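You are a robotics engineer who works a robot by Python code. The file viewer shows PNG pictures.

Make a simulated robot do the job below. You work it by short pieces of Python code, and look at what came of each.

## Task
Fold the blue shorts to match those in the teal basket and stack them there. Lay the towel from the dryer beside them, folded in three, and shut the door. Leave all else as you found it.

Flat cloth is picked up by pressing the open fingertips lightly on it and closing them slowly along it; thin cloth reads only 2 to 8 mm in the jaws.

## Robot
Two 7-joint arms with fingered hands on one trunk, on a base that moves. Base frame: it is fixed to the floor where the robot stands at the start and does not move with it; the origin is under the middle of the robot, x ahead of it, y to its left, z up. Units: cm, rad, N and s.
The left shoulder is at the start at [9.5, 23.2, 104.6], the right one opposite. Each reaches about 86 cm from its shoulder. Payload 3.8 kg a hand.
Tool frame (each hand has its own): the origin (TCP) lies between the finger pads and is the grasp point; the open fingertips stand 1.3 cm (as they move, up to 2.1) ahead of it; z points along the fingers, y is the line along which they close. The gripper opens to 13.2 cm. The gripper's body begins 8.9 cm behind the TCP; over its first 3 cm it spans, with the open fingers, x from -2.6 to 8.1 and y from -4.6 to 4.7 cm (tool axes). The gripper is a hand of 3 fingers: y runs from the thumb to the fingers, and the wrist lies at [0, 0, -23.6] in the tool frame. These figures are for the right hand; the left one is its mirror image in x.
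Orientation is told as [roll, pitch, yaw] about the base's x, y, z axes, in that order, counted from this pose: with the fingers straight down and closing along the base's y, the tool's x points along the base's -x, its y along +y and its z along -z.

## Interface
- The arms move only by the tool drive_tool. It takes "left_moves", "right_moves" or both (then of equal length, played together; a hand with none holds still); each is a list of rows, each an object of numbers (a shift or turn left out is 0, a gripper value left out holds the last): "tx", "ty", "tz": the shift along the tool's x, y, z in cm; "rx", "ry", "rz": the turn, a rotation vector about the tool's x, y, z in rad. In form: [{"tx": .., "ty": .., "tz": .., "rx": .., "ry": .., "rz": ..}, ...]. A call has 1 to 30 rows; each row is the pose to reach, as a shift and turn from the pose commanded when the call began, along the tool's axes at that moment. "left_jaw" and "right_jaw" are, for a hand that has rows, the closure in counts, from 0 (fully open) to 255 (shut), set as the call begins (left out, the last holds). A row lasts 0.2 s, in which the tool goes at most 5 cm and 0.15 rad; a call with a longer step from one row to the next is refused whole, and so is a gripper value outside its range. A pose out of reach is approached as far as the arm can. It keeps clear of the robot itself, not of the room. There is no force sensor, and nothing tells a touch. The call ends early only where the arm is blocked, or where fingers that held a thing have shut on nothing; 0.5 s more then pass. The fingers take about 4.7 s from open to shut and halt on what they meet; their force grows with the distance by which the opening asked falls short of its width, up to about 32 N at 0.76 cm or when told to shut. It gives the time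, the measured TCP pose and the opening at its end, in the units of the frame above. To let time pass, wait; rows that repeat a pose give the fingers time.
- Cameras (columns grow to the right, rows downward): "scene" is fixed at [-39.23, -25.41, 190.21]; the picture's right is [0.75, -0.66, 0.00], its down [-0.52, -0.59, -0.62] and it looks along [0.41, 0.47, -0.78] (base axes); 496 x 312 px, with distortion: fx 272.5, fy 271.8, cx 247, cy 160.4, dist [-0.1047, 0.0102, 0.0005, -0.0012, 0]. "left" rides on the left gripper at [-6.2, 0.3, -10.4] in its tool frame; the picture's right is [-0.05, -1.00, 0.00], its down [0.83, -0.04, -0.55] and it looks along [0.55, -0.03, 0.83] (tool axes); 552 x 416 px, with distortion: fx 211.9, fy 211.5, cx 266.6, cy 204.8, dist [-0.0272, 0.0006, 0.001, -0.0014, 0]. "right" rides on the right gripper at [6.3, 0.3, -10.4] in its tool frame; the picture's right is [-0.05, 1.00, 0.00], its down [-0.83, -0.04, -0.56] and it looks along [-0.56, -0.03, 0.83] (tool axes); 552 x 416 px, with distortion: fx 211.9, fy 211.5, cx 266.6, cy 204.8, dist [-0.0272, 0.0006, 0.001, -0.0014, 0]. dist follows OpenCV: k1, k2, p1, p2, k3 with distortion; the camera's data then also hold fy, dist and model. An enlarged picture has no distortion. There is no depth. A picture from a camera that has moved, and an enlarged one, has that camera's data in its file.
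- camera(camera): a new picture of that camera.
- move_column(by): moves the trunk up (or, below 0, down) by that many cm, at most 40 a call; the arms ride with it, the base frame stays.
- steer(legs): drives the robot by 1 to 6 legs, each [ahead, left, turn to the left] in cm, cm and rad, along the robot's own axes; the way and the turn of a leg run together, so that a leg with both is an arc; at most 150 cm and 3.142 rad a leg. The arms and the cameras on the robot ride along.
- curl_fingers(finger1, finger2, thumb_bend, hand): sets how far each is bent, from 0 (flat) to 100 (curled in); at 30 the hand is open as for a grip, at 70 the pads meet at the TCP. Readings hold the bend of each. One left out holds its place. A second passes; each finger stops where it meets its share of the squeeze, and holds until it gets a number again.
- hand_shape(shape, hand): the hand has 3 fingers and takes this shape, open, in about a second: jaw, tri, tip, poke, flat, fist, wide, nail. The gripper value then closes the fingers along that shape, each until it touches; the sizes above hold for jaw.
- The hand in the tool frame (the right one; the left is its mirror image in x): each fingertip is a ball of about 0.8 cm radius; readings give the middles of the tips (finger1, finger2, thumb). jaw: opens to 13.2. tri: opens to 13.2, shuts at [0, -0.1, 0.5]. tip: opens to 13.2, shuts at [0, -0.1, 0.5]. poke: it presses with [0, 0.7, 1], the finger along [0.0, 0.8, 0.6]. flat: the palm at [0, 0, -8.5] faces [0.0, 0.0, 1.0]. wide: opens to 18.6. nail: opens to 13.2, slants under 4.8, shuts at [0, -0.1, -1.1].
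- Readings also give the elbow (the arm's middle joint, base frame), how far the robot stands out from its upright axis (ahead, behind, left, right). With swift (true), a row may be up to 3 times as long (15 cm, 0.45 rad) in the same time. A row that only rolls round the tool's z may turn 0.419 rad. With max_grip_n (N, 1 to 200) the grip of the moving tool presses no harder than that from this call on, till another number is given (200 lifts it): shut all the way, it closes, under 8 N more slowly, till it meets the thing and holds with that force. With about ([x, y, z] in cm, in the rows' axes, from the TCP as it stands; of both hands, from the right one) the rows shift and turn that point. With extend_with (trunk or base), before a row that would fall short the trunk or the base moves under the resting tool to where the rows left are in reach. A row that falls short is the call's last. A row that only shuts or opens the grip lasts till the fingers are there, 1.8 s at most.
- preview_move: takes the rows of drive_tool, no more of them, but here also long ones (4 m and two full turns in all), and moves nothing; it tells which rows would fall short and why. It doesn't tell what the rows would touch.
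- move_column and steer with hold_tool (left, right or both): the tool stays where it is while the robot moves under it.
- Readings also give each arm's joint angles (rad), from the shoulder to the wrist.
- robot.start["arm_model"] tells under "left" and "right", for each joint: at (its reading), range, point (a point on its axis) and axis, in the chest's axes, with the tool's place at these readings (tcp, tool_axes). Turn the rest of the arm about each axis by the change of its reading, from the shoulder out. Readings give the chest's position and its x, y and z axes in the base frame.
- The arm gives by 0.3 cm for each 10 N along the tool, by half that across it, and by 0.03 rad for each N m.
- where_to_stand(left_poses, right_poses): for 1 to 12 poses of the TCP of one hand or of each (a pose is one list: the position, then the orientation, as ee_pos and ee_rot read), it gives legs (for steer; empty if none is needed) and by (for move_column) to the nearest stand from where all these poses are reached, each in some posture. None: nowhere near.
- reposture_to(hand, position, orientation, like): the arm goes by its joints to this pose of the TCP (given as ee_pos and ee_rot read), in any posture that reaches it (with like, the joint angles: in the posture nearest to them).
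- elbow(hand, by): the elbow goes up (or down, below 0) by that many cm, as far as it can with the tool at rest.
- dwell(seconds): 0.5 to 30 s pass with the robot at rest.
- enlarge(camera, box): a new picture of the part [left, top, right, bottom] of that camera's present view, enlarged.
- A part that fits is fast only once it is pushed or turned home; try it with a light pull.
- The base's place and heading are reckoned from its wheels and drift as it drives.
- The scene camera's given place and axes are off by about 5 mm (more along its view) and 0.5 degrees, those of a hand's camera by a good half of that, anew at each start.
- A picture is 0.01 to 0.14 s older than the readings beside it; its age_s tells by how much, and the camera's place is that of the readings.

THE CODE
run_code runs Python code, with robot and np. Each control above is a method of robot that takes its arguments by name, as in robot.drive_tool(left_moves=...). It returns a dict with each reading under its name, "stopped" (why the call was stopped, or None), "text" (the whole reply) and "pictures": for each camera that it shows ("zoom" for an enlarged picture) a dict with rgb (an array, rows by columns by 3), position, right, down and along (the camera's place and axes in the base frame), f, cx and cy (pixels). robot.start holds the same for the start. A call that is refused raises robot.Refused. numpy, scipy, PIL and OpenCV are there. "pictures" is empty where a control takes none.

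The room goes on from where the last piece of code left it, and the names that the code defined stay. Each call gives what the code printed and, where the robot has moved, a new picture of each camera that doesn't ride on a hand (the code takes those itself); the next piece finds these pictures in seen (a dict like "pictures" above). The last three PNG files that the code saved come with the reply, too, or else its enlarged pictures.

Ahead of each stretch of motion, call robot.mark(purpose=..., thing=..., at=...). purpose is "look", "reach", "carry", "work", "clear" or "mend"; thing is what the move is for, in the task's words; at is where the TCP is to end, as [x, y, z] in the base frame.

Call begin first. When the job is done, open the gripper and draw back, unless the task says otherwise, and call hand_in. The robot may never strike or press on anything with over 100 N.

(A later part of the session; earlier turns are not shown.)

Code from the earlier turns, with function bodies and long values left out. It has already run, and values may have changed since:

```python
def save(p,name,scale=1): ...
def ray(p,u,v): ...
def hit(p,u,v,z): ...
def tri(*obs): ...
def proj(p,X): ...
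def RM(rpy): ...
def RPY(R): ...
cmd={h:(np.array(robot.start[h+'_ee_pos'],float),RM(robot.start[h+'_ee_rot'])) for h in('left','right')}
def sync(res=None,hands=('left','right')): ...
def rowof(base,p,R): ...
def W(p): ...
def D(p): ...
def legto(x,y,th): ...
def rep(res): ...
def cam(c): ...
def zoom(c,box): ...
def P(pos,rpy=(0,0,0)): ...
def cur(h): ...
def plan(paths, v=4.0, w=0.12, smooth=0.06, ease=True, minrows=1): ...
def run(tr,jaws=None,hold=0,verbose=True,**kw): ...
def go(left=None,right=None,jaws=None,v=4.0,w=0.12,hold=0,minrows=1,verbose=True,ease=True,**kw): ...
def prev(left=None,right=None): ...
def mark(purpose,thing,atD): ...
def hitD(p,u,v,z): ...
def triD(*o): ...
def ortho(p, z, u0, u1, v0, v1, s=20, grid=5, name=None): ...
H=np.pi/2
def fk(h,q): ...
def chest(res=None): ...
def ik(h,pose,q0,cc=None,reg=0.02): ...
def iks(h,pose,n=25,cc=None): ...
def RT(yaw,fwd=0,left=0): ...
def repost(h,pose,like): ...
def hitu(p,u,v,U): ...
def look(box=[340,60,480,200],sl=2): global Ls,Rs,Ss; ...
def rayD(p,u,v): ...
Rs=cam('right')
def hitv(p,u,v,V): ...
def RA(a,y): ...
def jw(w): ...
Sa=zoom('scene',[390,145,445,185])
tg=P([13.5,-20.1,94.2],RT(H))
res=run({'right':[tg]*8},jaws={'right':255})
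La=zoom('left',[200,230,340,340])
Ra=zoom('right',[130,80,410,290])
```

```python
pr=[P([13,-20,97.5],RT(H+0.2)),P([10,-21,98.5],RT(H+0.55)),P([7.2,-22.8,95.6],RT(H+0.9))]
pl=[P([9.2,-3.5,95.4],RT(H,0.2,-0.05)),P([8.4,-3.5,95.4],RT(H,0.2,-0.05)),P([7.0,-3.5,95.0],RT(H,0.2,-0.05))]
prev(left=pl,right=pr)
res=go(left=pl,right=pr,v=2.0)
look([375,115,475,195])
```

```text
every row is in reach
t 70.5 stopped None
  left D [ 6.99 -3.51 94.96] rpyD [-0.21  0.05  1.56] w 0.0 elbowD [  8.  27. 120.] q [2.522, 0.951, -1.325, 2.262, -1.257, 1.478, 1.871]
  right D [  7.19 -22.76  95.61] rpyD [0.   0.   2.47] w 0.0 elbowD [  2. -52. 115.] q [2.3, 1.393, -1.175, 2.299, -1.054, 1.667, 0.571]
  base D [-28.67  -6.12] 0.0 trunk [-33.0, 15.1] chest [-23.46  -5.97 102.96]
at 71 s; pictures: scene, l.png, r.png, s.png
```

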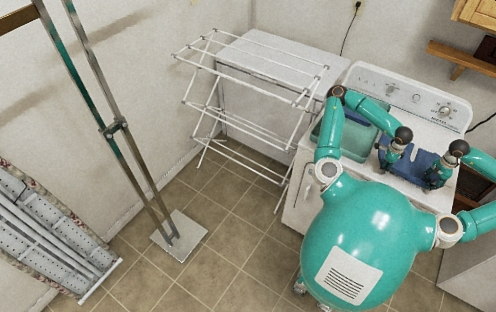

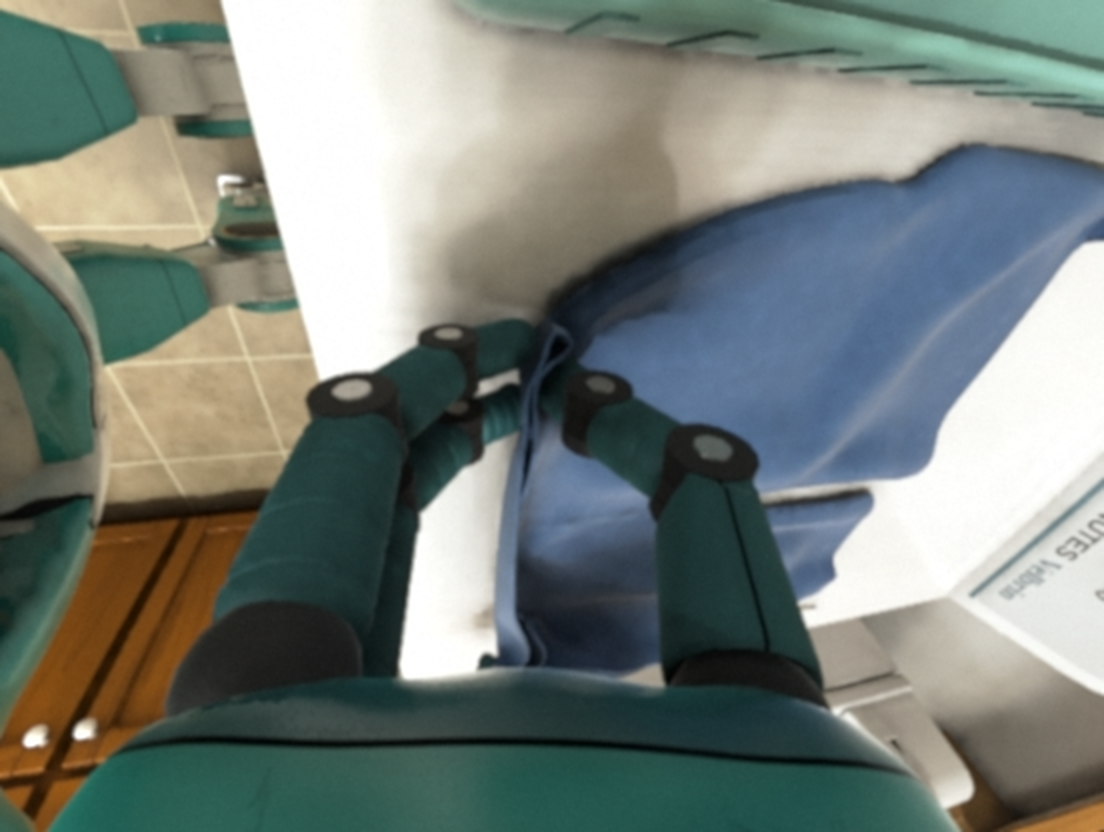

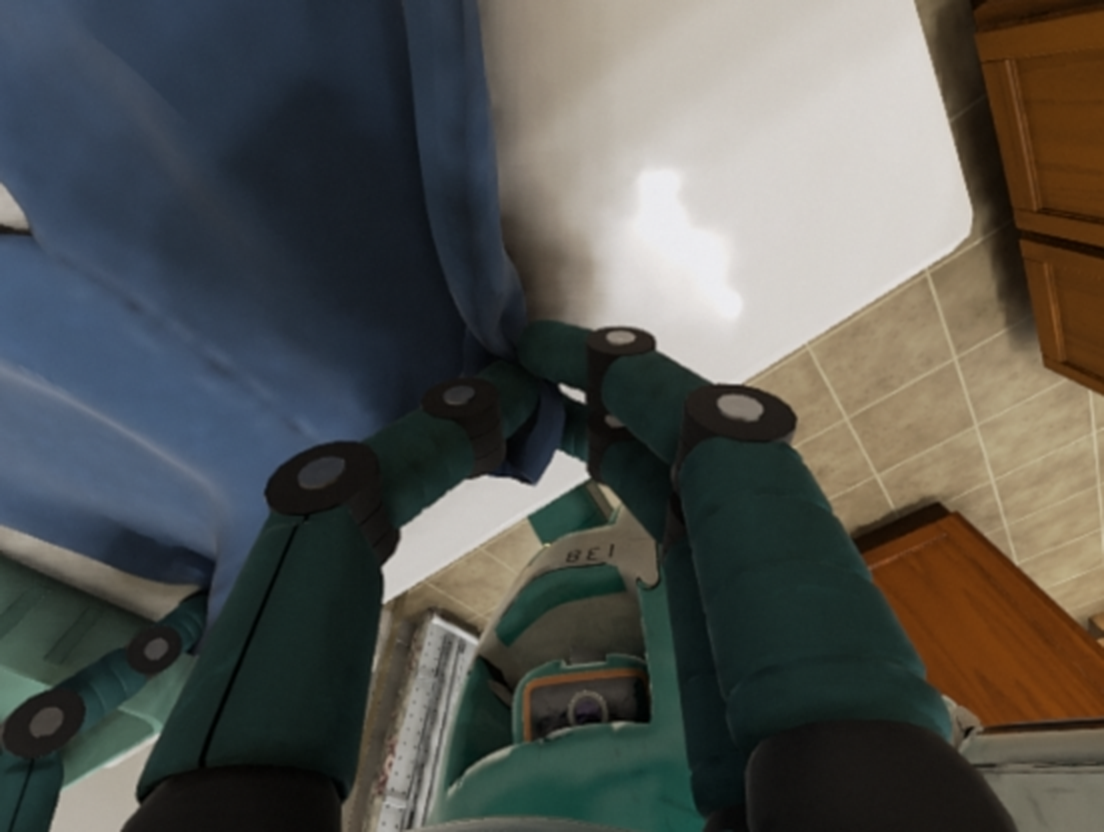

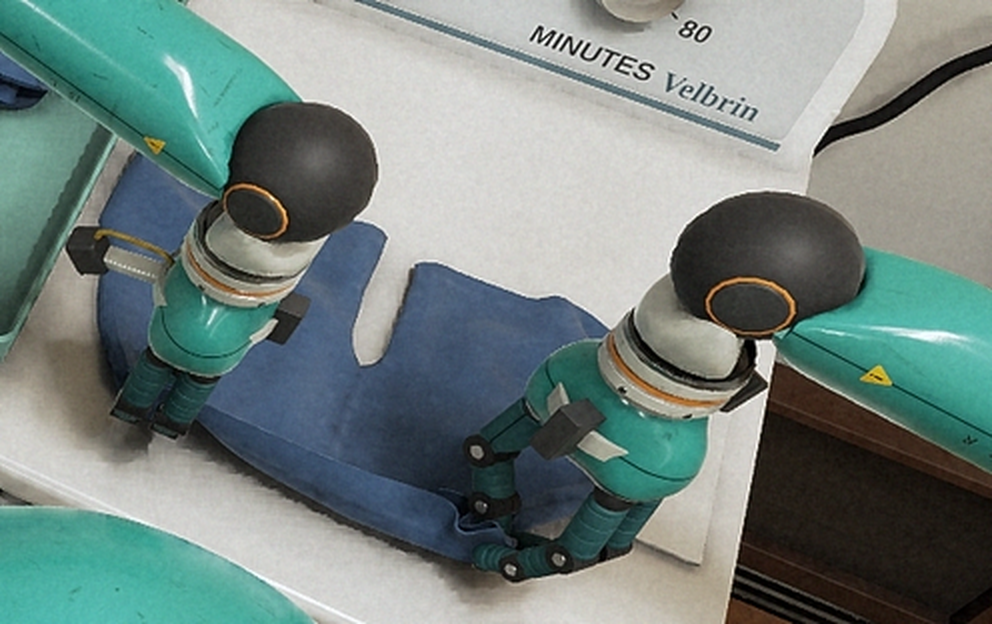

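```python
mark('clear','blue shorts',[22,-25,109])
a=plan({'left':[P([5.0,-3.3,96.5],RT(H,0.1,-0.05)),P([5,-3,101],RT(H,0.05,-0.05)),P([13,-1,107],RT(H,0,0)),P([22,-1,109],RT(H,0,0))],
        'right':[P([5.6,-24.3,96.8],RT(H+0.9)),P([5.5,-25,101],RT(H+0.8)),P([13,-26,107],RT(H+0.3)),P([22,-26,109],RT(H))]},v=3.5)
a={h:[cmd[h]]*4+a[h] for h in a}
res=run(a,jaws={'left':jw(5),'right':jw(5)})
Ls=cam('left');Rs=cam('right');Ss=zoom('scene',[370,115,460,190]); save(Ss,'s.png',2.5)
ortho(Ls,92.7,0,42,-36,8,s=22,name='ol.png'); ortho(Rs,92.7,0,42,-36,8,s=22,name='or.png');
```

```text
t 74.4 stopped None
  left D [ 22.03  -0.93 109.  ] rpyD [0.   0.   1.57] w 5.0 elbowD [  8.  23. 122.] q [2.611, 0.838, -1.368, 1.302, -1.072, 1.892, 1.122]
  right D [ 21.95 -26.04 109.02] rpyD [0.01 0.   1.57] w 5.08 elbowD [  4. -46. 120.] q [2.566, 1.204, -1.375, 1.475, -1.094, 1.96, 0.927]
  base D [-28.67  -6.12] 0.0 trunk [-33.0, 15.1] chest [-23.5   -5.95 103.04]
at 74 s; pictures: scene, s.png, ol.png, or.png
```

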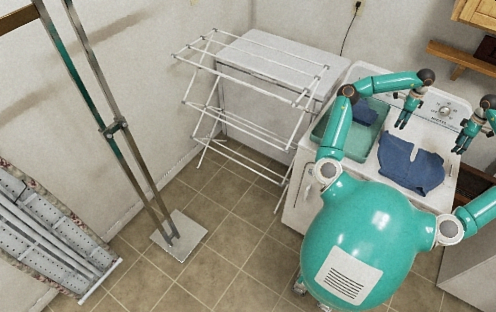

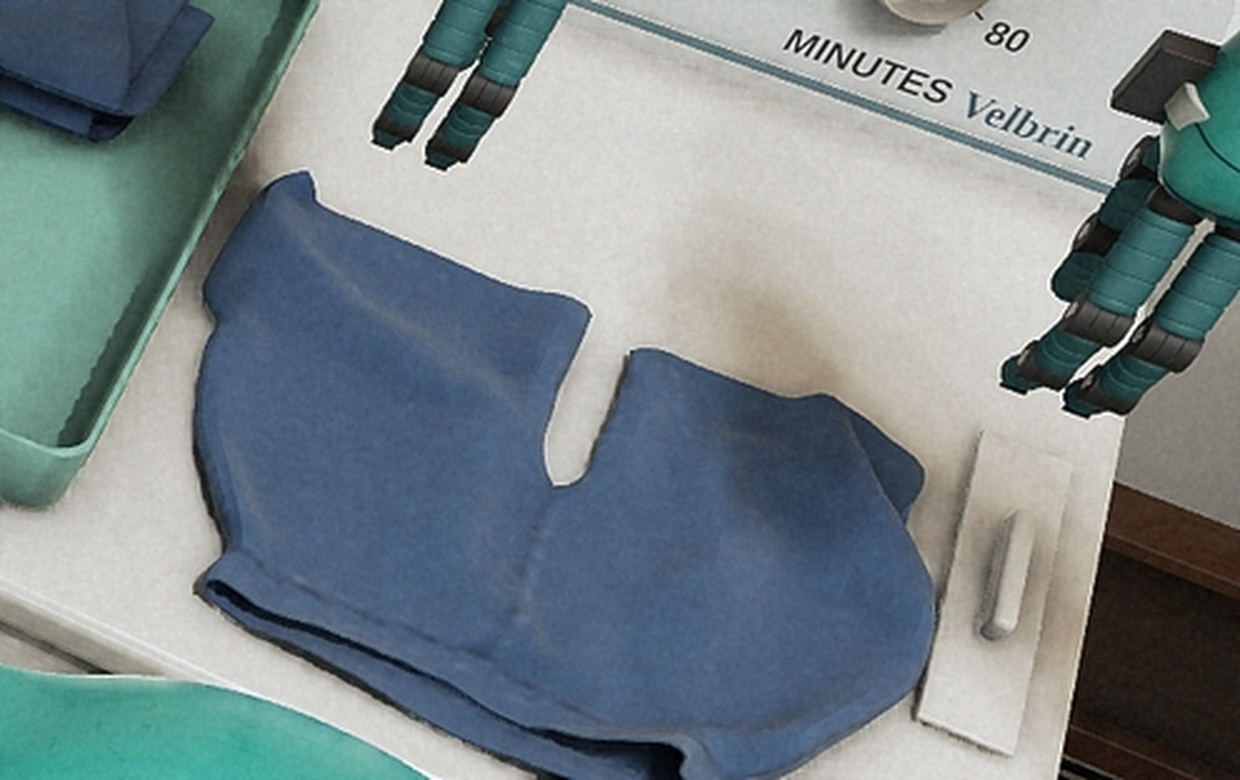

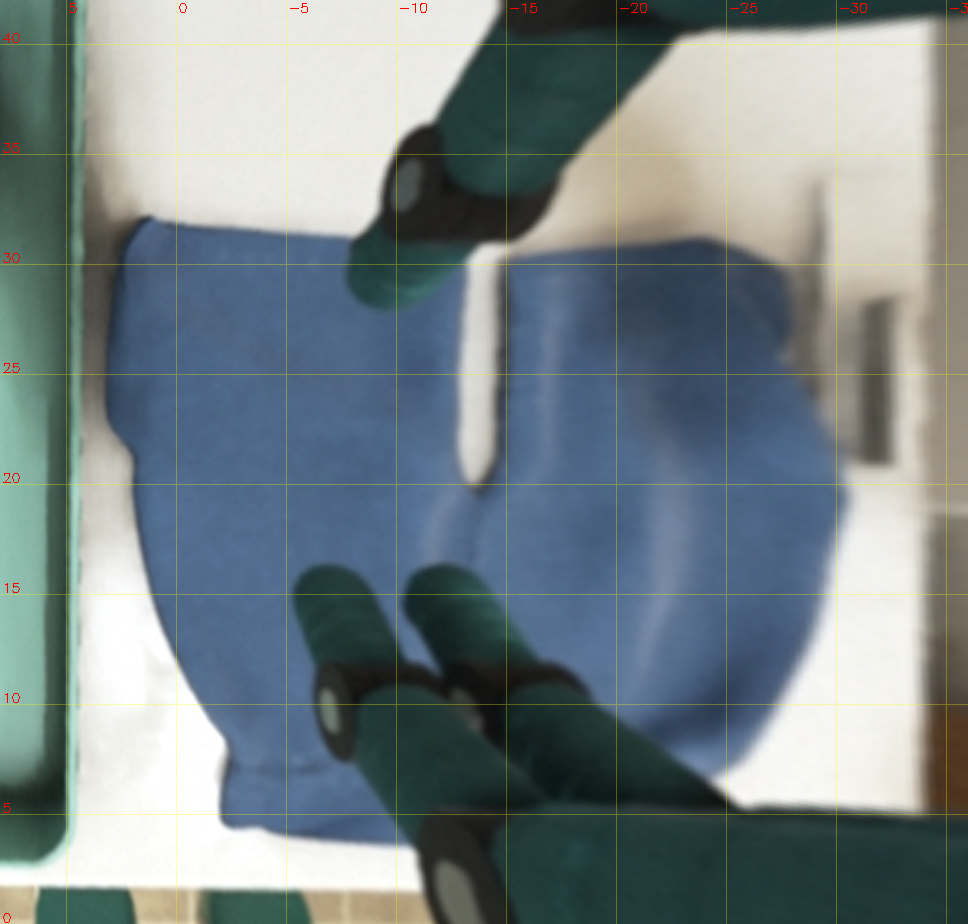

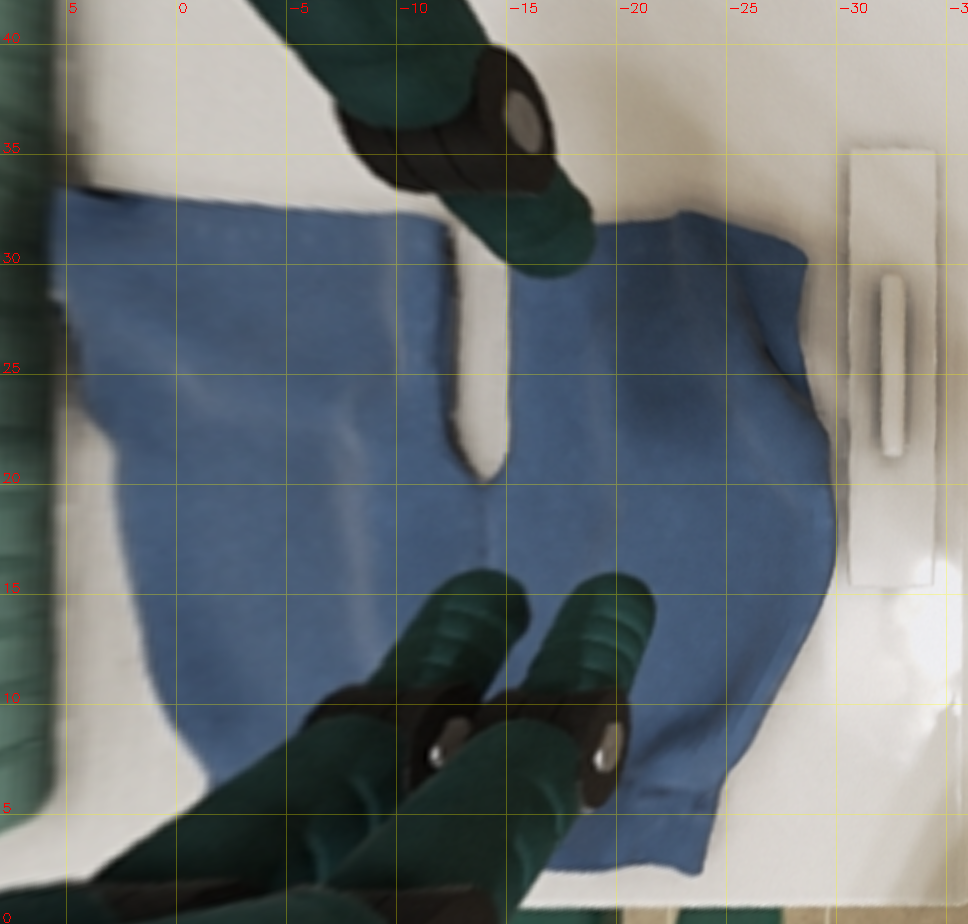

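```python
mark('reach','blue shorts (hems)',[30.2,-4.4,93.7])
RH=RT(H,0.04)
pl=[P([29,-3.8,102],RH),P([30.2,-4.4,96.5],RH)]; pr=[P([29,-23.4,102],RH),P([30.2,-22.8,97.5],RH)]
prev(left=pl,right=pr)
res=go(left=pl,right=pr,jaws={'left':jw(4.2),'right':jw(4.2)},v=3.5)
La=zoom('left',[110,50,430,290]); save(La,'l.png',2)
Ra=zoom('right',[110,20,430,260]); save(Ra,'r.png',2)
```

```text
every row is in reach
t 76.2 stopped None
  left D [30.21 -4.45 96.53] rpyD [-0.04 -0.    1.57] w 4.16 elbowD [ 12.  19. 116.] q [2.414, 0.679, -1.447, 1.155, -1.265, 1.676, 1.009]
  right D [ 30.15 -22.78  97.55] rpyD [-0.04 -0.    1.57] w 4.18 elbowD [  8. -43. 115.] q [2.354, 1.065, -1.422, 1.393, -1.279, 1.709, 0.862]
  base D [-28.67  -6.13] 0.0 trunk [-33.0, 15.1] chest [-23.51  -5.97 103.04]
at 76 s; pictures: scene, l.png, r.png
```

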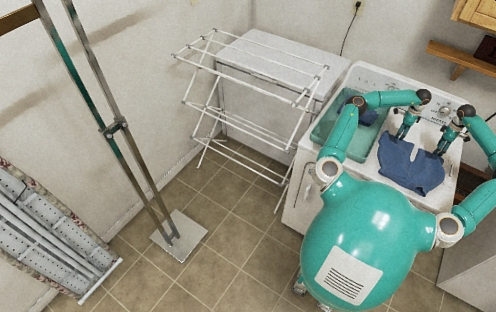

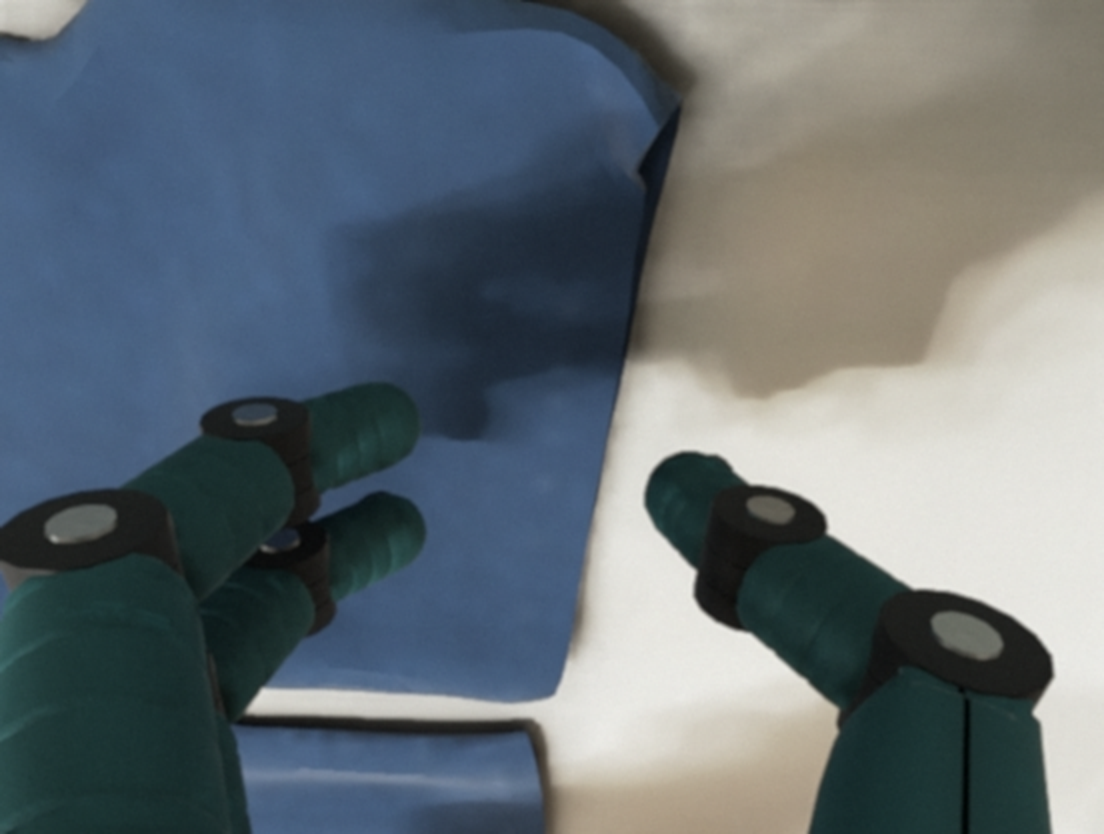

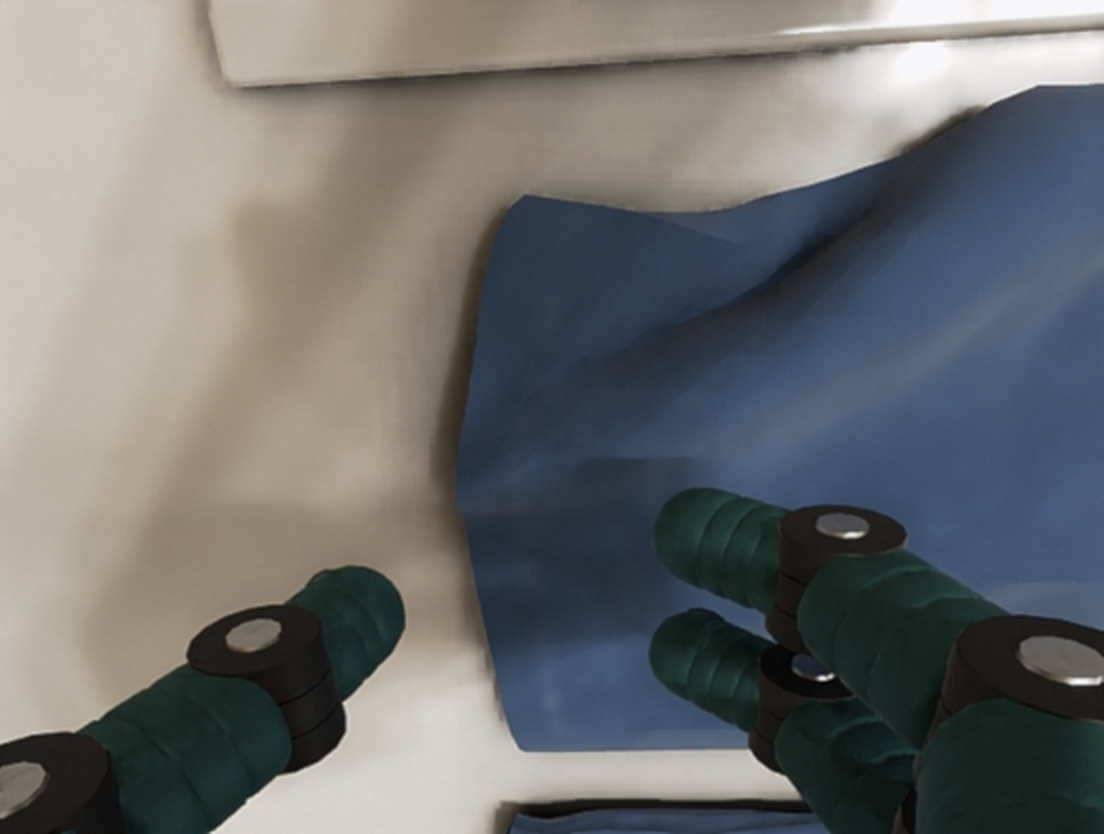

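```python
print('L hem',hitD(La,612/2,430/2,92.4),hitD(La,555/2,695/2,92.4),'R hem',hitD(Ra,458/2,490/2,93.5),hitD(Ra,518/2,748/2,92.6),hitD(Ra,522/2,197/2,92.6))
res=go(left=P([30.2,-4.4,93.6],RH),right=P([30.3,-22.8,93.6],RH),v=1.6)
print(res['left_fingertips'],res['right_fingertips'])
La=zoom('left',[150,90,400,280]); save(La,'l.png',2)
Ra=zoom('right',[150,90,400,280]); save(Ra,'r.png',2)
```

```text
L hem [31.99 -4.92 92.4 ] [ 31.25 -13.27  92.4 ] R hem [ 31.89 -23.51  93.5 ] [ 31.21 -15.13  92.6 ] [ 30.19 -28.82  92.6 ]
t 77.5 stopped None
  left D [30.21 -4.47 93.65] rpyD [-0.04  0.    1.57] w 4.16 elbowD [ 12.  20. 114.] q [2.372, 0.689, -1.457, 1.21, -1.29, 1.627, 1.037]
  right D [ 30.27 -22.79  93.64] rpyD [-0.04 -0.    1.57] w 4.18 elbowD [  8. -44. 114.] q [2.311, 1.077, -1.466, 1.45, -1.297, 1.623, 0.881]
  base D [-28.67  -6.12] 0.0 trunk [-33.0, 15.1] chest [-23.49  -5.98 102.95]
[[-1.13, 2.92, 0.44], [1.15, 2.86, 0.52], [0.02, -2.98, 0.44]] [[1.23, 2.74, 0.47], [-1.18, 2.91, 0.54], [0.03, -2.98, 0.43]]
at 78 s; pictures: scene, l.png, r.png
```

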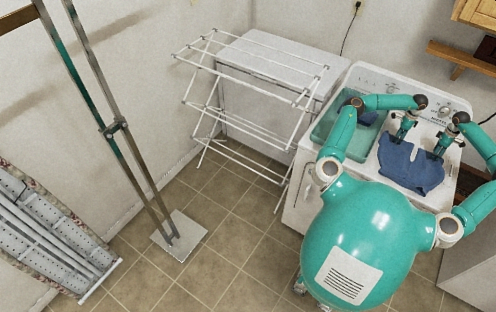

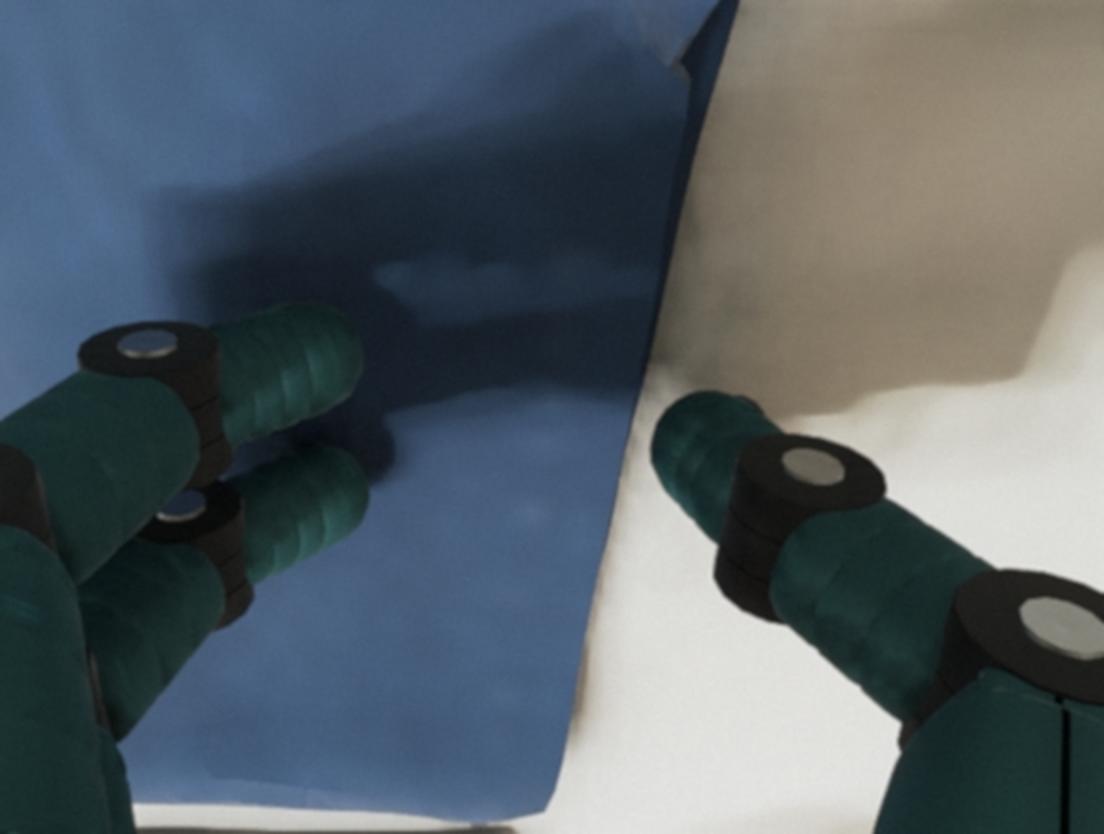

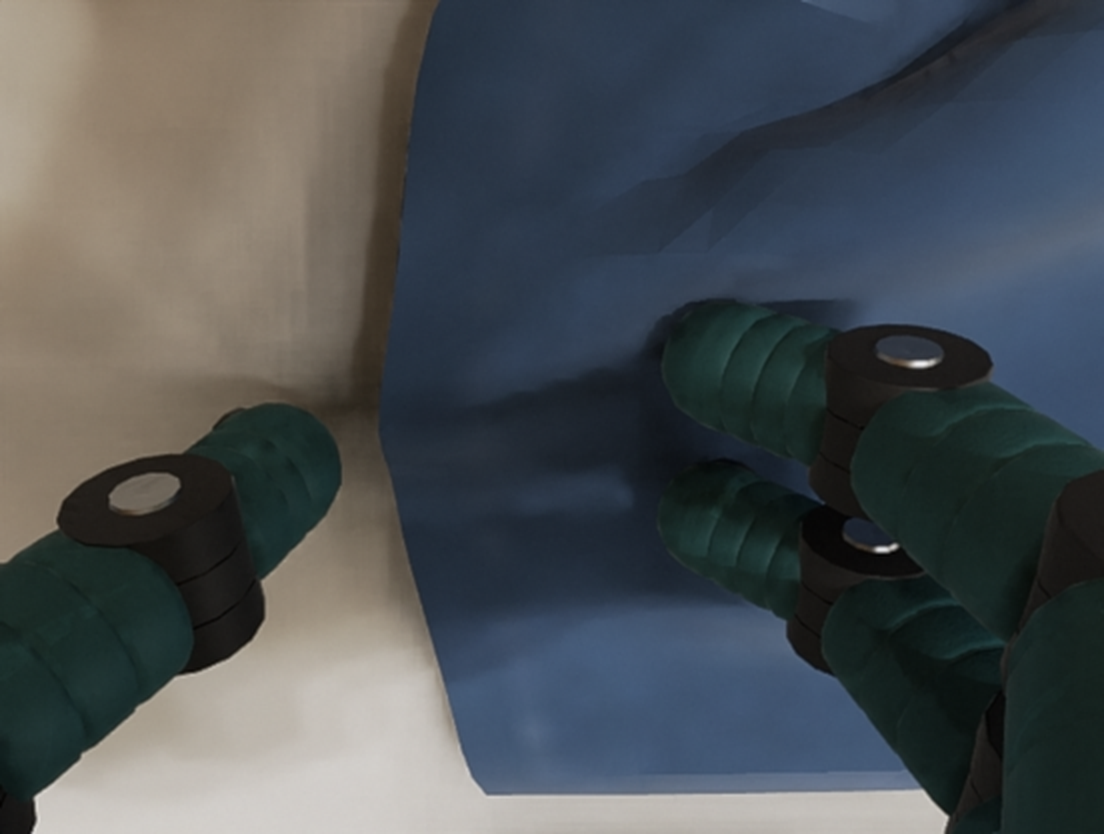

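```python
RH=RT(H,-0.04)
res=go(left=P([30.3,-4.4,93.2],RH),right=P([30.4,-22.8,93.2],RH),v=1.6)
print(res['left_fingertips'],res['right_fingertips'])
```

```text
t 78.3 stopped None
  left D [30.22 -4.46 93.23] rpyD [0.04 0.   1.57] w 4.18 elbowD [ 12.  18. 113.] q [2.356, 0.646, -1.452, 1.103, -1.248, 1.679, 0.974]
  right D [ 30.34 -22.78  93.33] rpyD [ 0.04 -0.    1.57] w 4.25 elbowD [  9. -43. 113.] q [2.3, 1.03, -1.468, 1.347, -1.253, 1.681, 0.827]
  base D [-28.67  -6.12] 0.0 trunk [-33.0, 15.1] chest [-23.52  -5.96 102.95]
[[-1.13, 2.92, 0.44], [1.15, 2.86, 0.52], [0.02, -2.98, 0.44]] [[1.21, 2.92, 0.53], [-1.18, 2.91, 0.54], [0.03, -2.98, 0.43]]
at 78 s; pictures: scene
```

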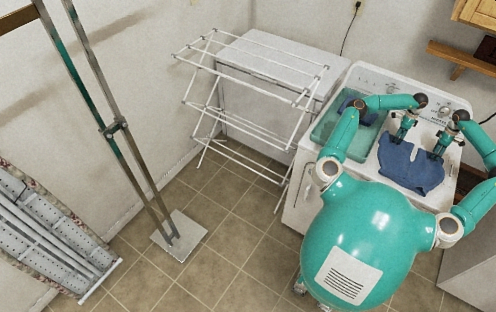

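```python
res=go(left=P([30.3,-4.4,92.8],RH),v=1.6)
print(res['left_fingertips'],res['right_fingertips'])
```

```text
t 78.7 stopped None
  left D [30.31 -4.44 93.16] rpyD [0.03 0.   1.57] w 4.19 elbowD [ 12.  18. 113.] q [2.354, 0.649, -1.452, 1.108, -1.25, 1.674, 0.977]
  right D [ 30.34 -22.76  93.34] rpyD [ 0.04 -0.    1.57] w 4.25 elbowD [  9. -43. 113.] q [2.3, 1.03, -1.468, 1.347, -1.253, 1.681, 0.827]
  base D [-28.67  -6.12] 0.0 trunk [-33.0, 15.1] chest [-23.53  -5.97 102.96]
   left off cmd by [ 0.01 -0.04  0.36]
[[-1.13, 2.92, 0.44], [1.15, 2.86, 0.52], [0.02, -2.98, 0.44]] [[1.21, 2.92, 0.53], [-1.18, 2.91, 0.54], [0.03, -2.98, 0.43]]
at 79 s; pictures: scene
```

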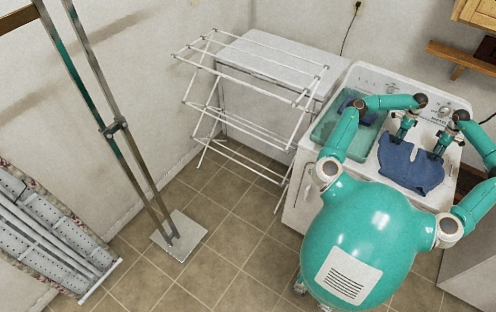

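```python
mark('work','blue shorts (fold legs up to the waist)',[10,-4.4,96])
res=run({'left':[P([30.3,-4.4,93.0],RT(H,-0.02))]*7,'right':[P([30.4,-22.8,93.15],RT(H,-0.02))]*7},jaws={'left':255,'right':255})
print(res['left_fingertips'],res['right_fingertips'])
La=zoom('left',[130,70,420,290]); save(La,'l.png',2)
Ra=zoom('right',[130,70,420,290]); save(Ra,'r.png',2)
Ss=zoom('scene',[370,115,460,195]); save(Ss,'s.png',2.5)
```

```text
t 80.7 stopped None
  left D [30.22 -4.46 93.25] rpyD [0.02 0.   1.57] w 0.0 elbowD [ 12.  19. 114.] q [2.356, 0.658, -1.452, 1.129, -1.257, 1.662, 0.99]
  right D [ 30.31 -22.74  93.41] rpyD [ 0.02 -0.    1.57] w 0.0 elbowD [  9. -43. 114.] q [2.302, 1.042, -1.466, 1.374, -1.264, 1.665, 0.841]
  base D [-28.67  -6.12] 0.0 trunk [-33.0, 15.1] chest [-23.53  -5.96 102.97]
   left off cmd by [-0.08 -0.06  0.25]
   right off cmd by [-0.09  0.06  0.26]
[[-1.21, 1.2, 0.6], [1.18, 1.17, 0.6], [-0.1, -0.77, 0.49]] [[1.16, 1.14, 0.56], [-1.15, 0.67, 0.6], [0.02, -0.88, 0.49]]
at 82 s; pictures: scene, l.png, r.png, s.png
```

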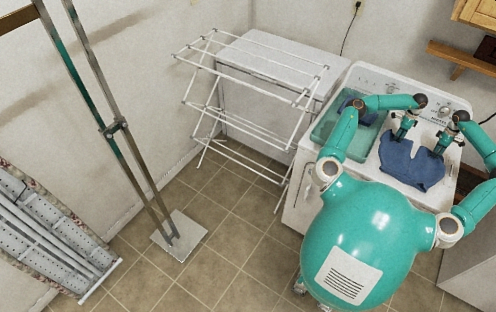

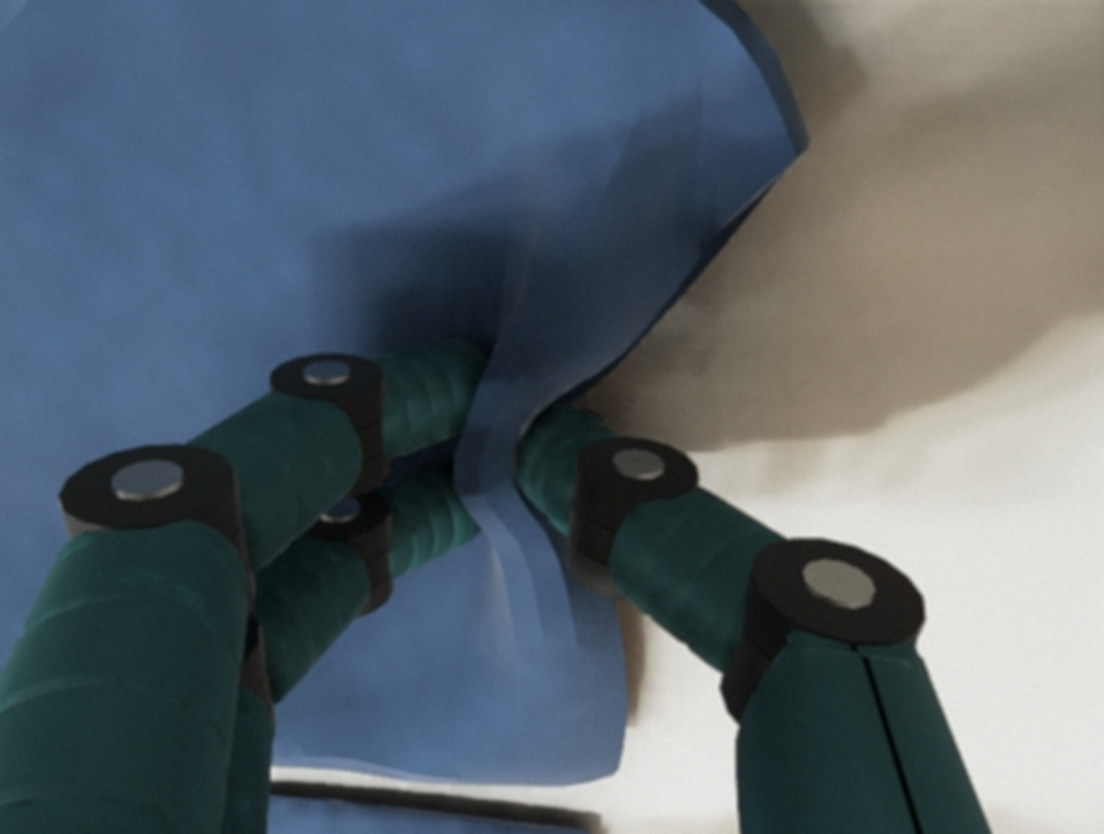

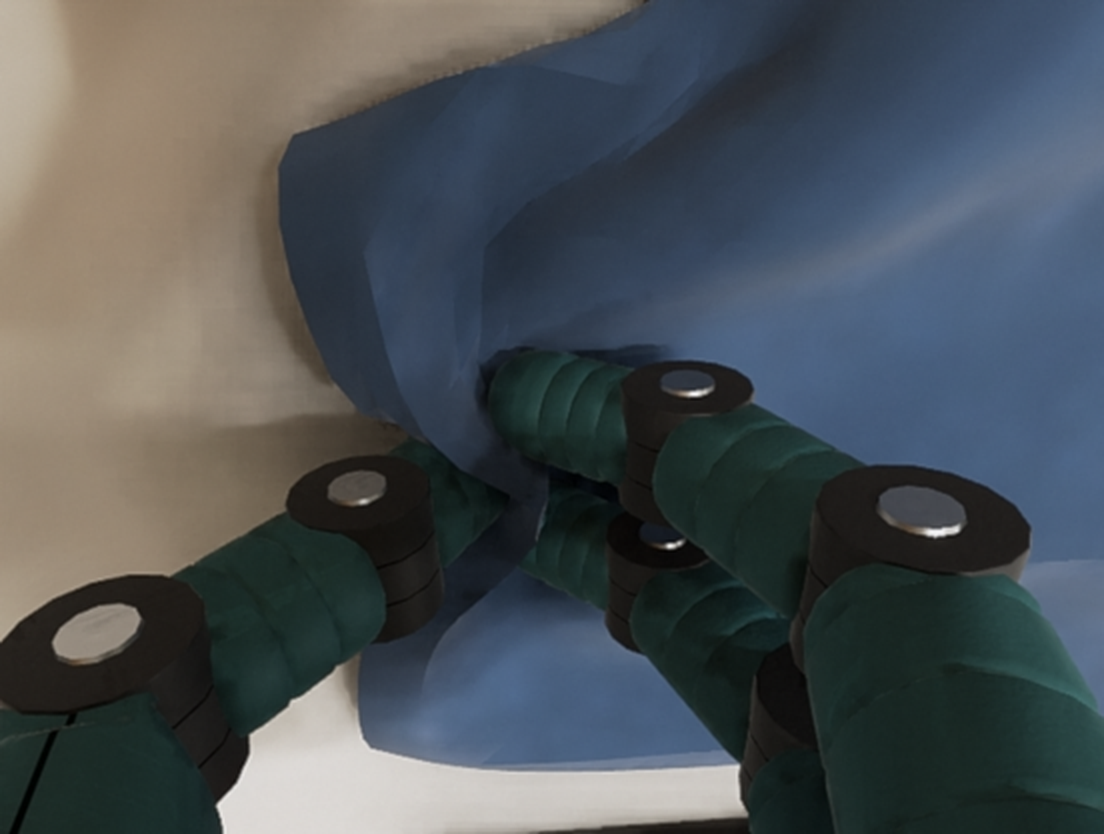

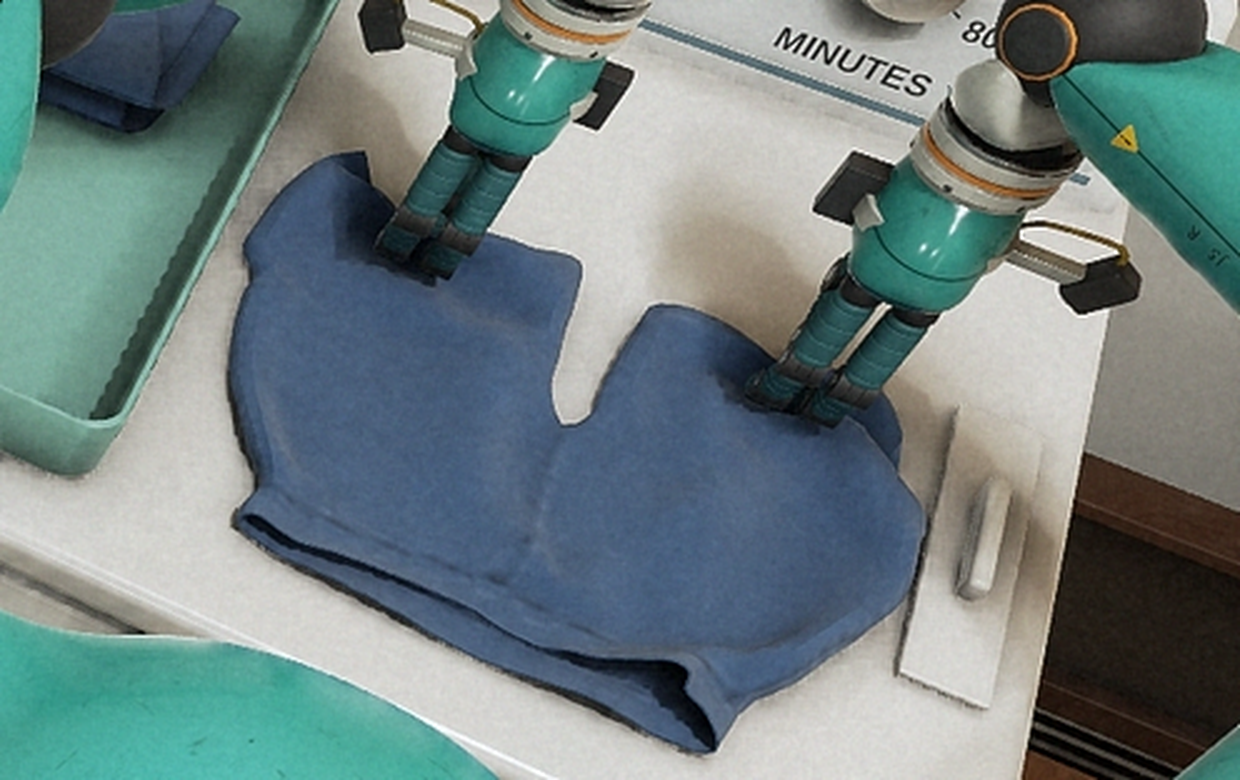

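```python
def arc(v,pts): return [P([u,v+dv,z],RT(H,f)) for u,z,f,dv in pts]
pts=[(29.8,96.5,-0.05,0),(27.5,100.3,-0.02,0),(23.5,102.5,0.05,0),(19.5,102.3,0.12,0)]
res=go(left=arc(-4.4,pts),right=arc(-22.8,[(u,z,f,-0.15*i) for i,(u,z,f,_) in enumerate(pts)]),v=2.2)
look([370,110,470,195])
```

```text
t 83.9 stopped None
  left D [ 19.5  -4.4 102.3] rpyD [-0.12  0.01  1.57] w 0.0 elbowD [  8.  24. 120.] q [2.562, 0.862, -1.388, 1.639, -1.171, 1.669, 1.36]
  right D [ 19.49 -23.22 102.35] rpyD [-0.12 -0.    1.57] w 0.0 elbowD [  3. -49. 118.] q [2.494, 1.295, -1.372, 1.854, -1.169, 1.724, 1.14]
  base D [-28.67  -6.12] 0.0 trunk [-33.0, 15.1] chest [-23.49  -5.97 102.98]
at 84 s; pictures: scene, l.png, r.png, s.png
```

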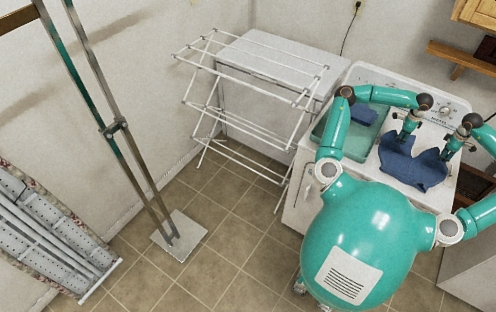

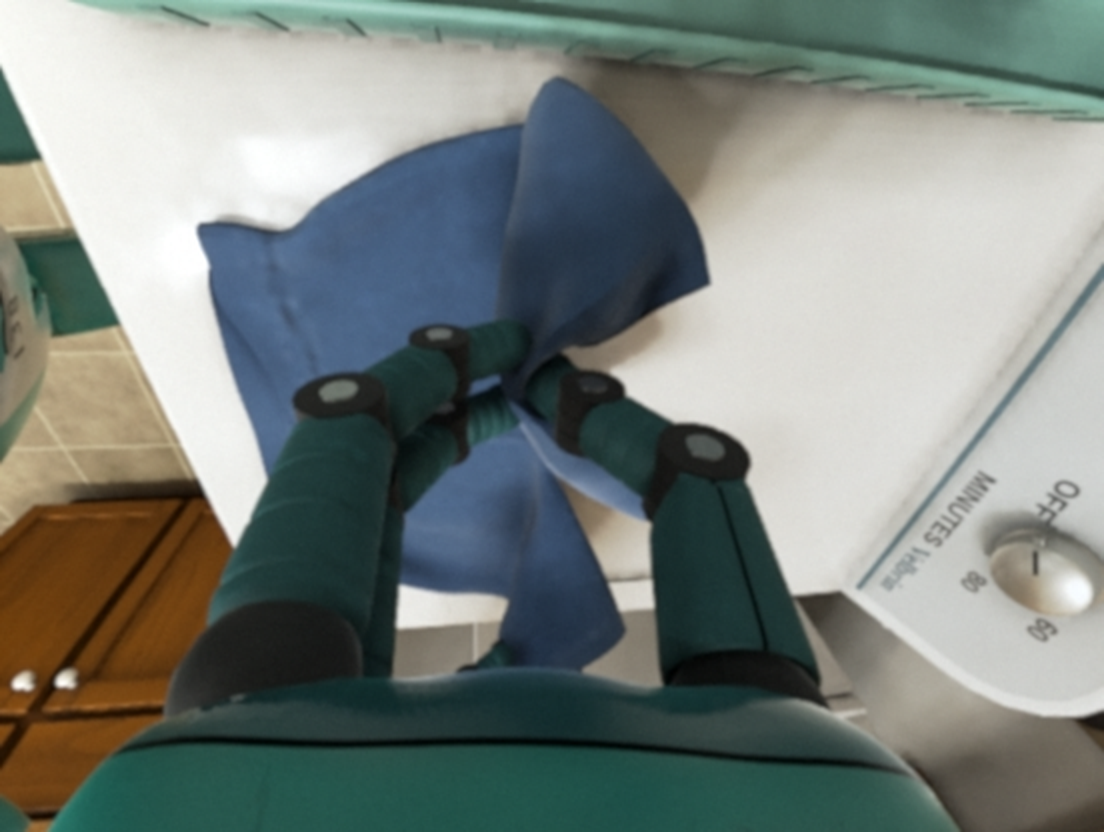

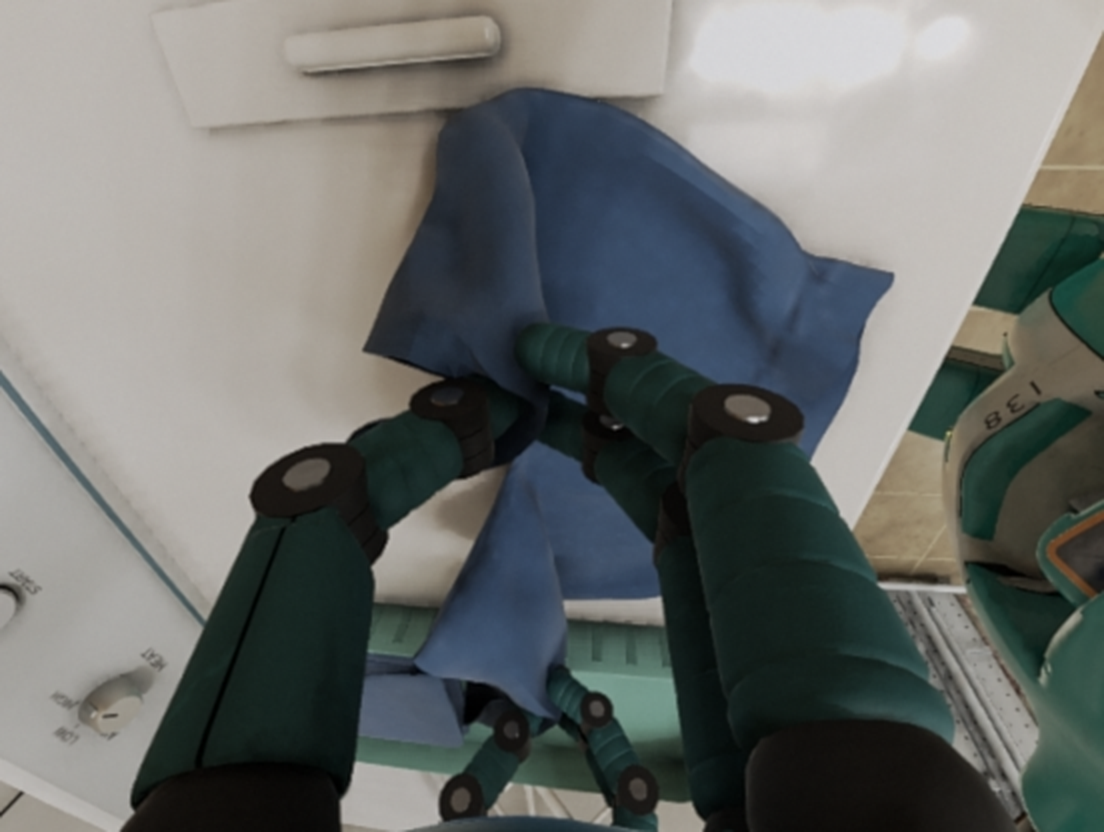

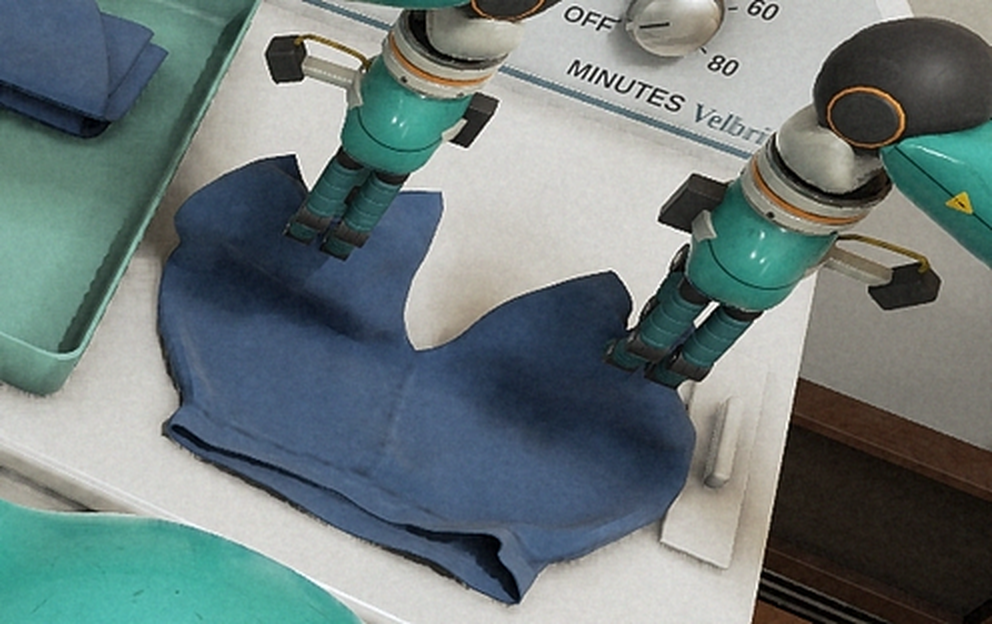

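```python
pts=[(16,101,0.3),(13.5,98.5,0.48),(12.3,96.2,0.6)]
pl=[P([u,-4.4,z],RT(H,f,-0.02*i)) for i,(u,z,f) in enumerate(pts)]
pr=[P([u,-23.0,z],RT(H,f,0.08*(i+1))) for i,(u,z,f) in enumerate(pts)]
prev(left=pl,right=pr)
```

```text
right hand would fall short: row 3 (row 3: joint 4 at its end (1 is at the shoulder); short by 2.0 cm and 0.105 rad; another posture of the arm reaches the last pose; with extend_with the robot looks for a place from which the rows are in reach)
at 84 s; pictures: scene
```

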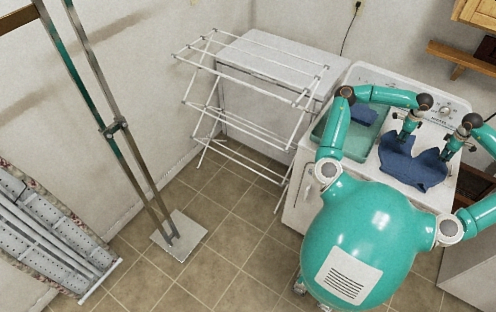

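```python
pts=[(16,101,0.27),(13.5,98.5,0.4),(12.3,96.2,0.48)]
pl=[P([u,-4.4,z],RT(H,f+0.04*i,0)) for i,(u,z,f) in enumerate(pts)]
pr=[P([u,-23.0,z],RT(H,f,0)) for i,(u,z,f) in enumerate(pts)]
def ok(left=None,right=None):
    a={h+'_moves':[rowof(cmd[h],*q) for q in (p if isinstance(p,list) else [p])] for h,p in(('left',left),('right',right)) if p is not None}
    t=robot.preview_move(**a)['text']
    good='every row is in reach' in t
    if not good: print(t)
    return good
if ok(pl,pr):
    res=go(left=pl,right=pr,v=2.2)
    look([370,110,470,195])
```

```text
t 85.9 stopped None
  left D [12.29 -4.44 96.19] rpyD [-0.56  0.    1.57] w 0.0 elbowD [  7.  24. 123.] q [2.651, 0.871, -1.473, 2.299, -1.557, 1.515, 1.998]
  right D [ 12.23 -22.98  96.26] rpyD [-0.48 -0.    1.57] w 0.0 elbowD [  1. -53. 113.] q [2.185, 1.412, -0.995, 2.513, -1.492, 1.676, 1.621]
  base D [-28.67  -6.13] 0.0 trunk [-33.0, 15.1] chest [-23.5   -5.98 103.04]
at 86 s; pictures: scene, l.png, r.png, s.png
```

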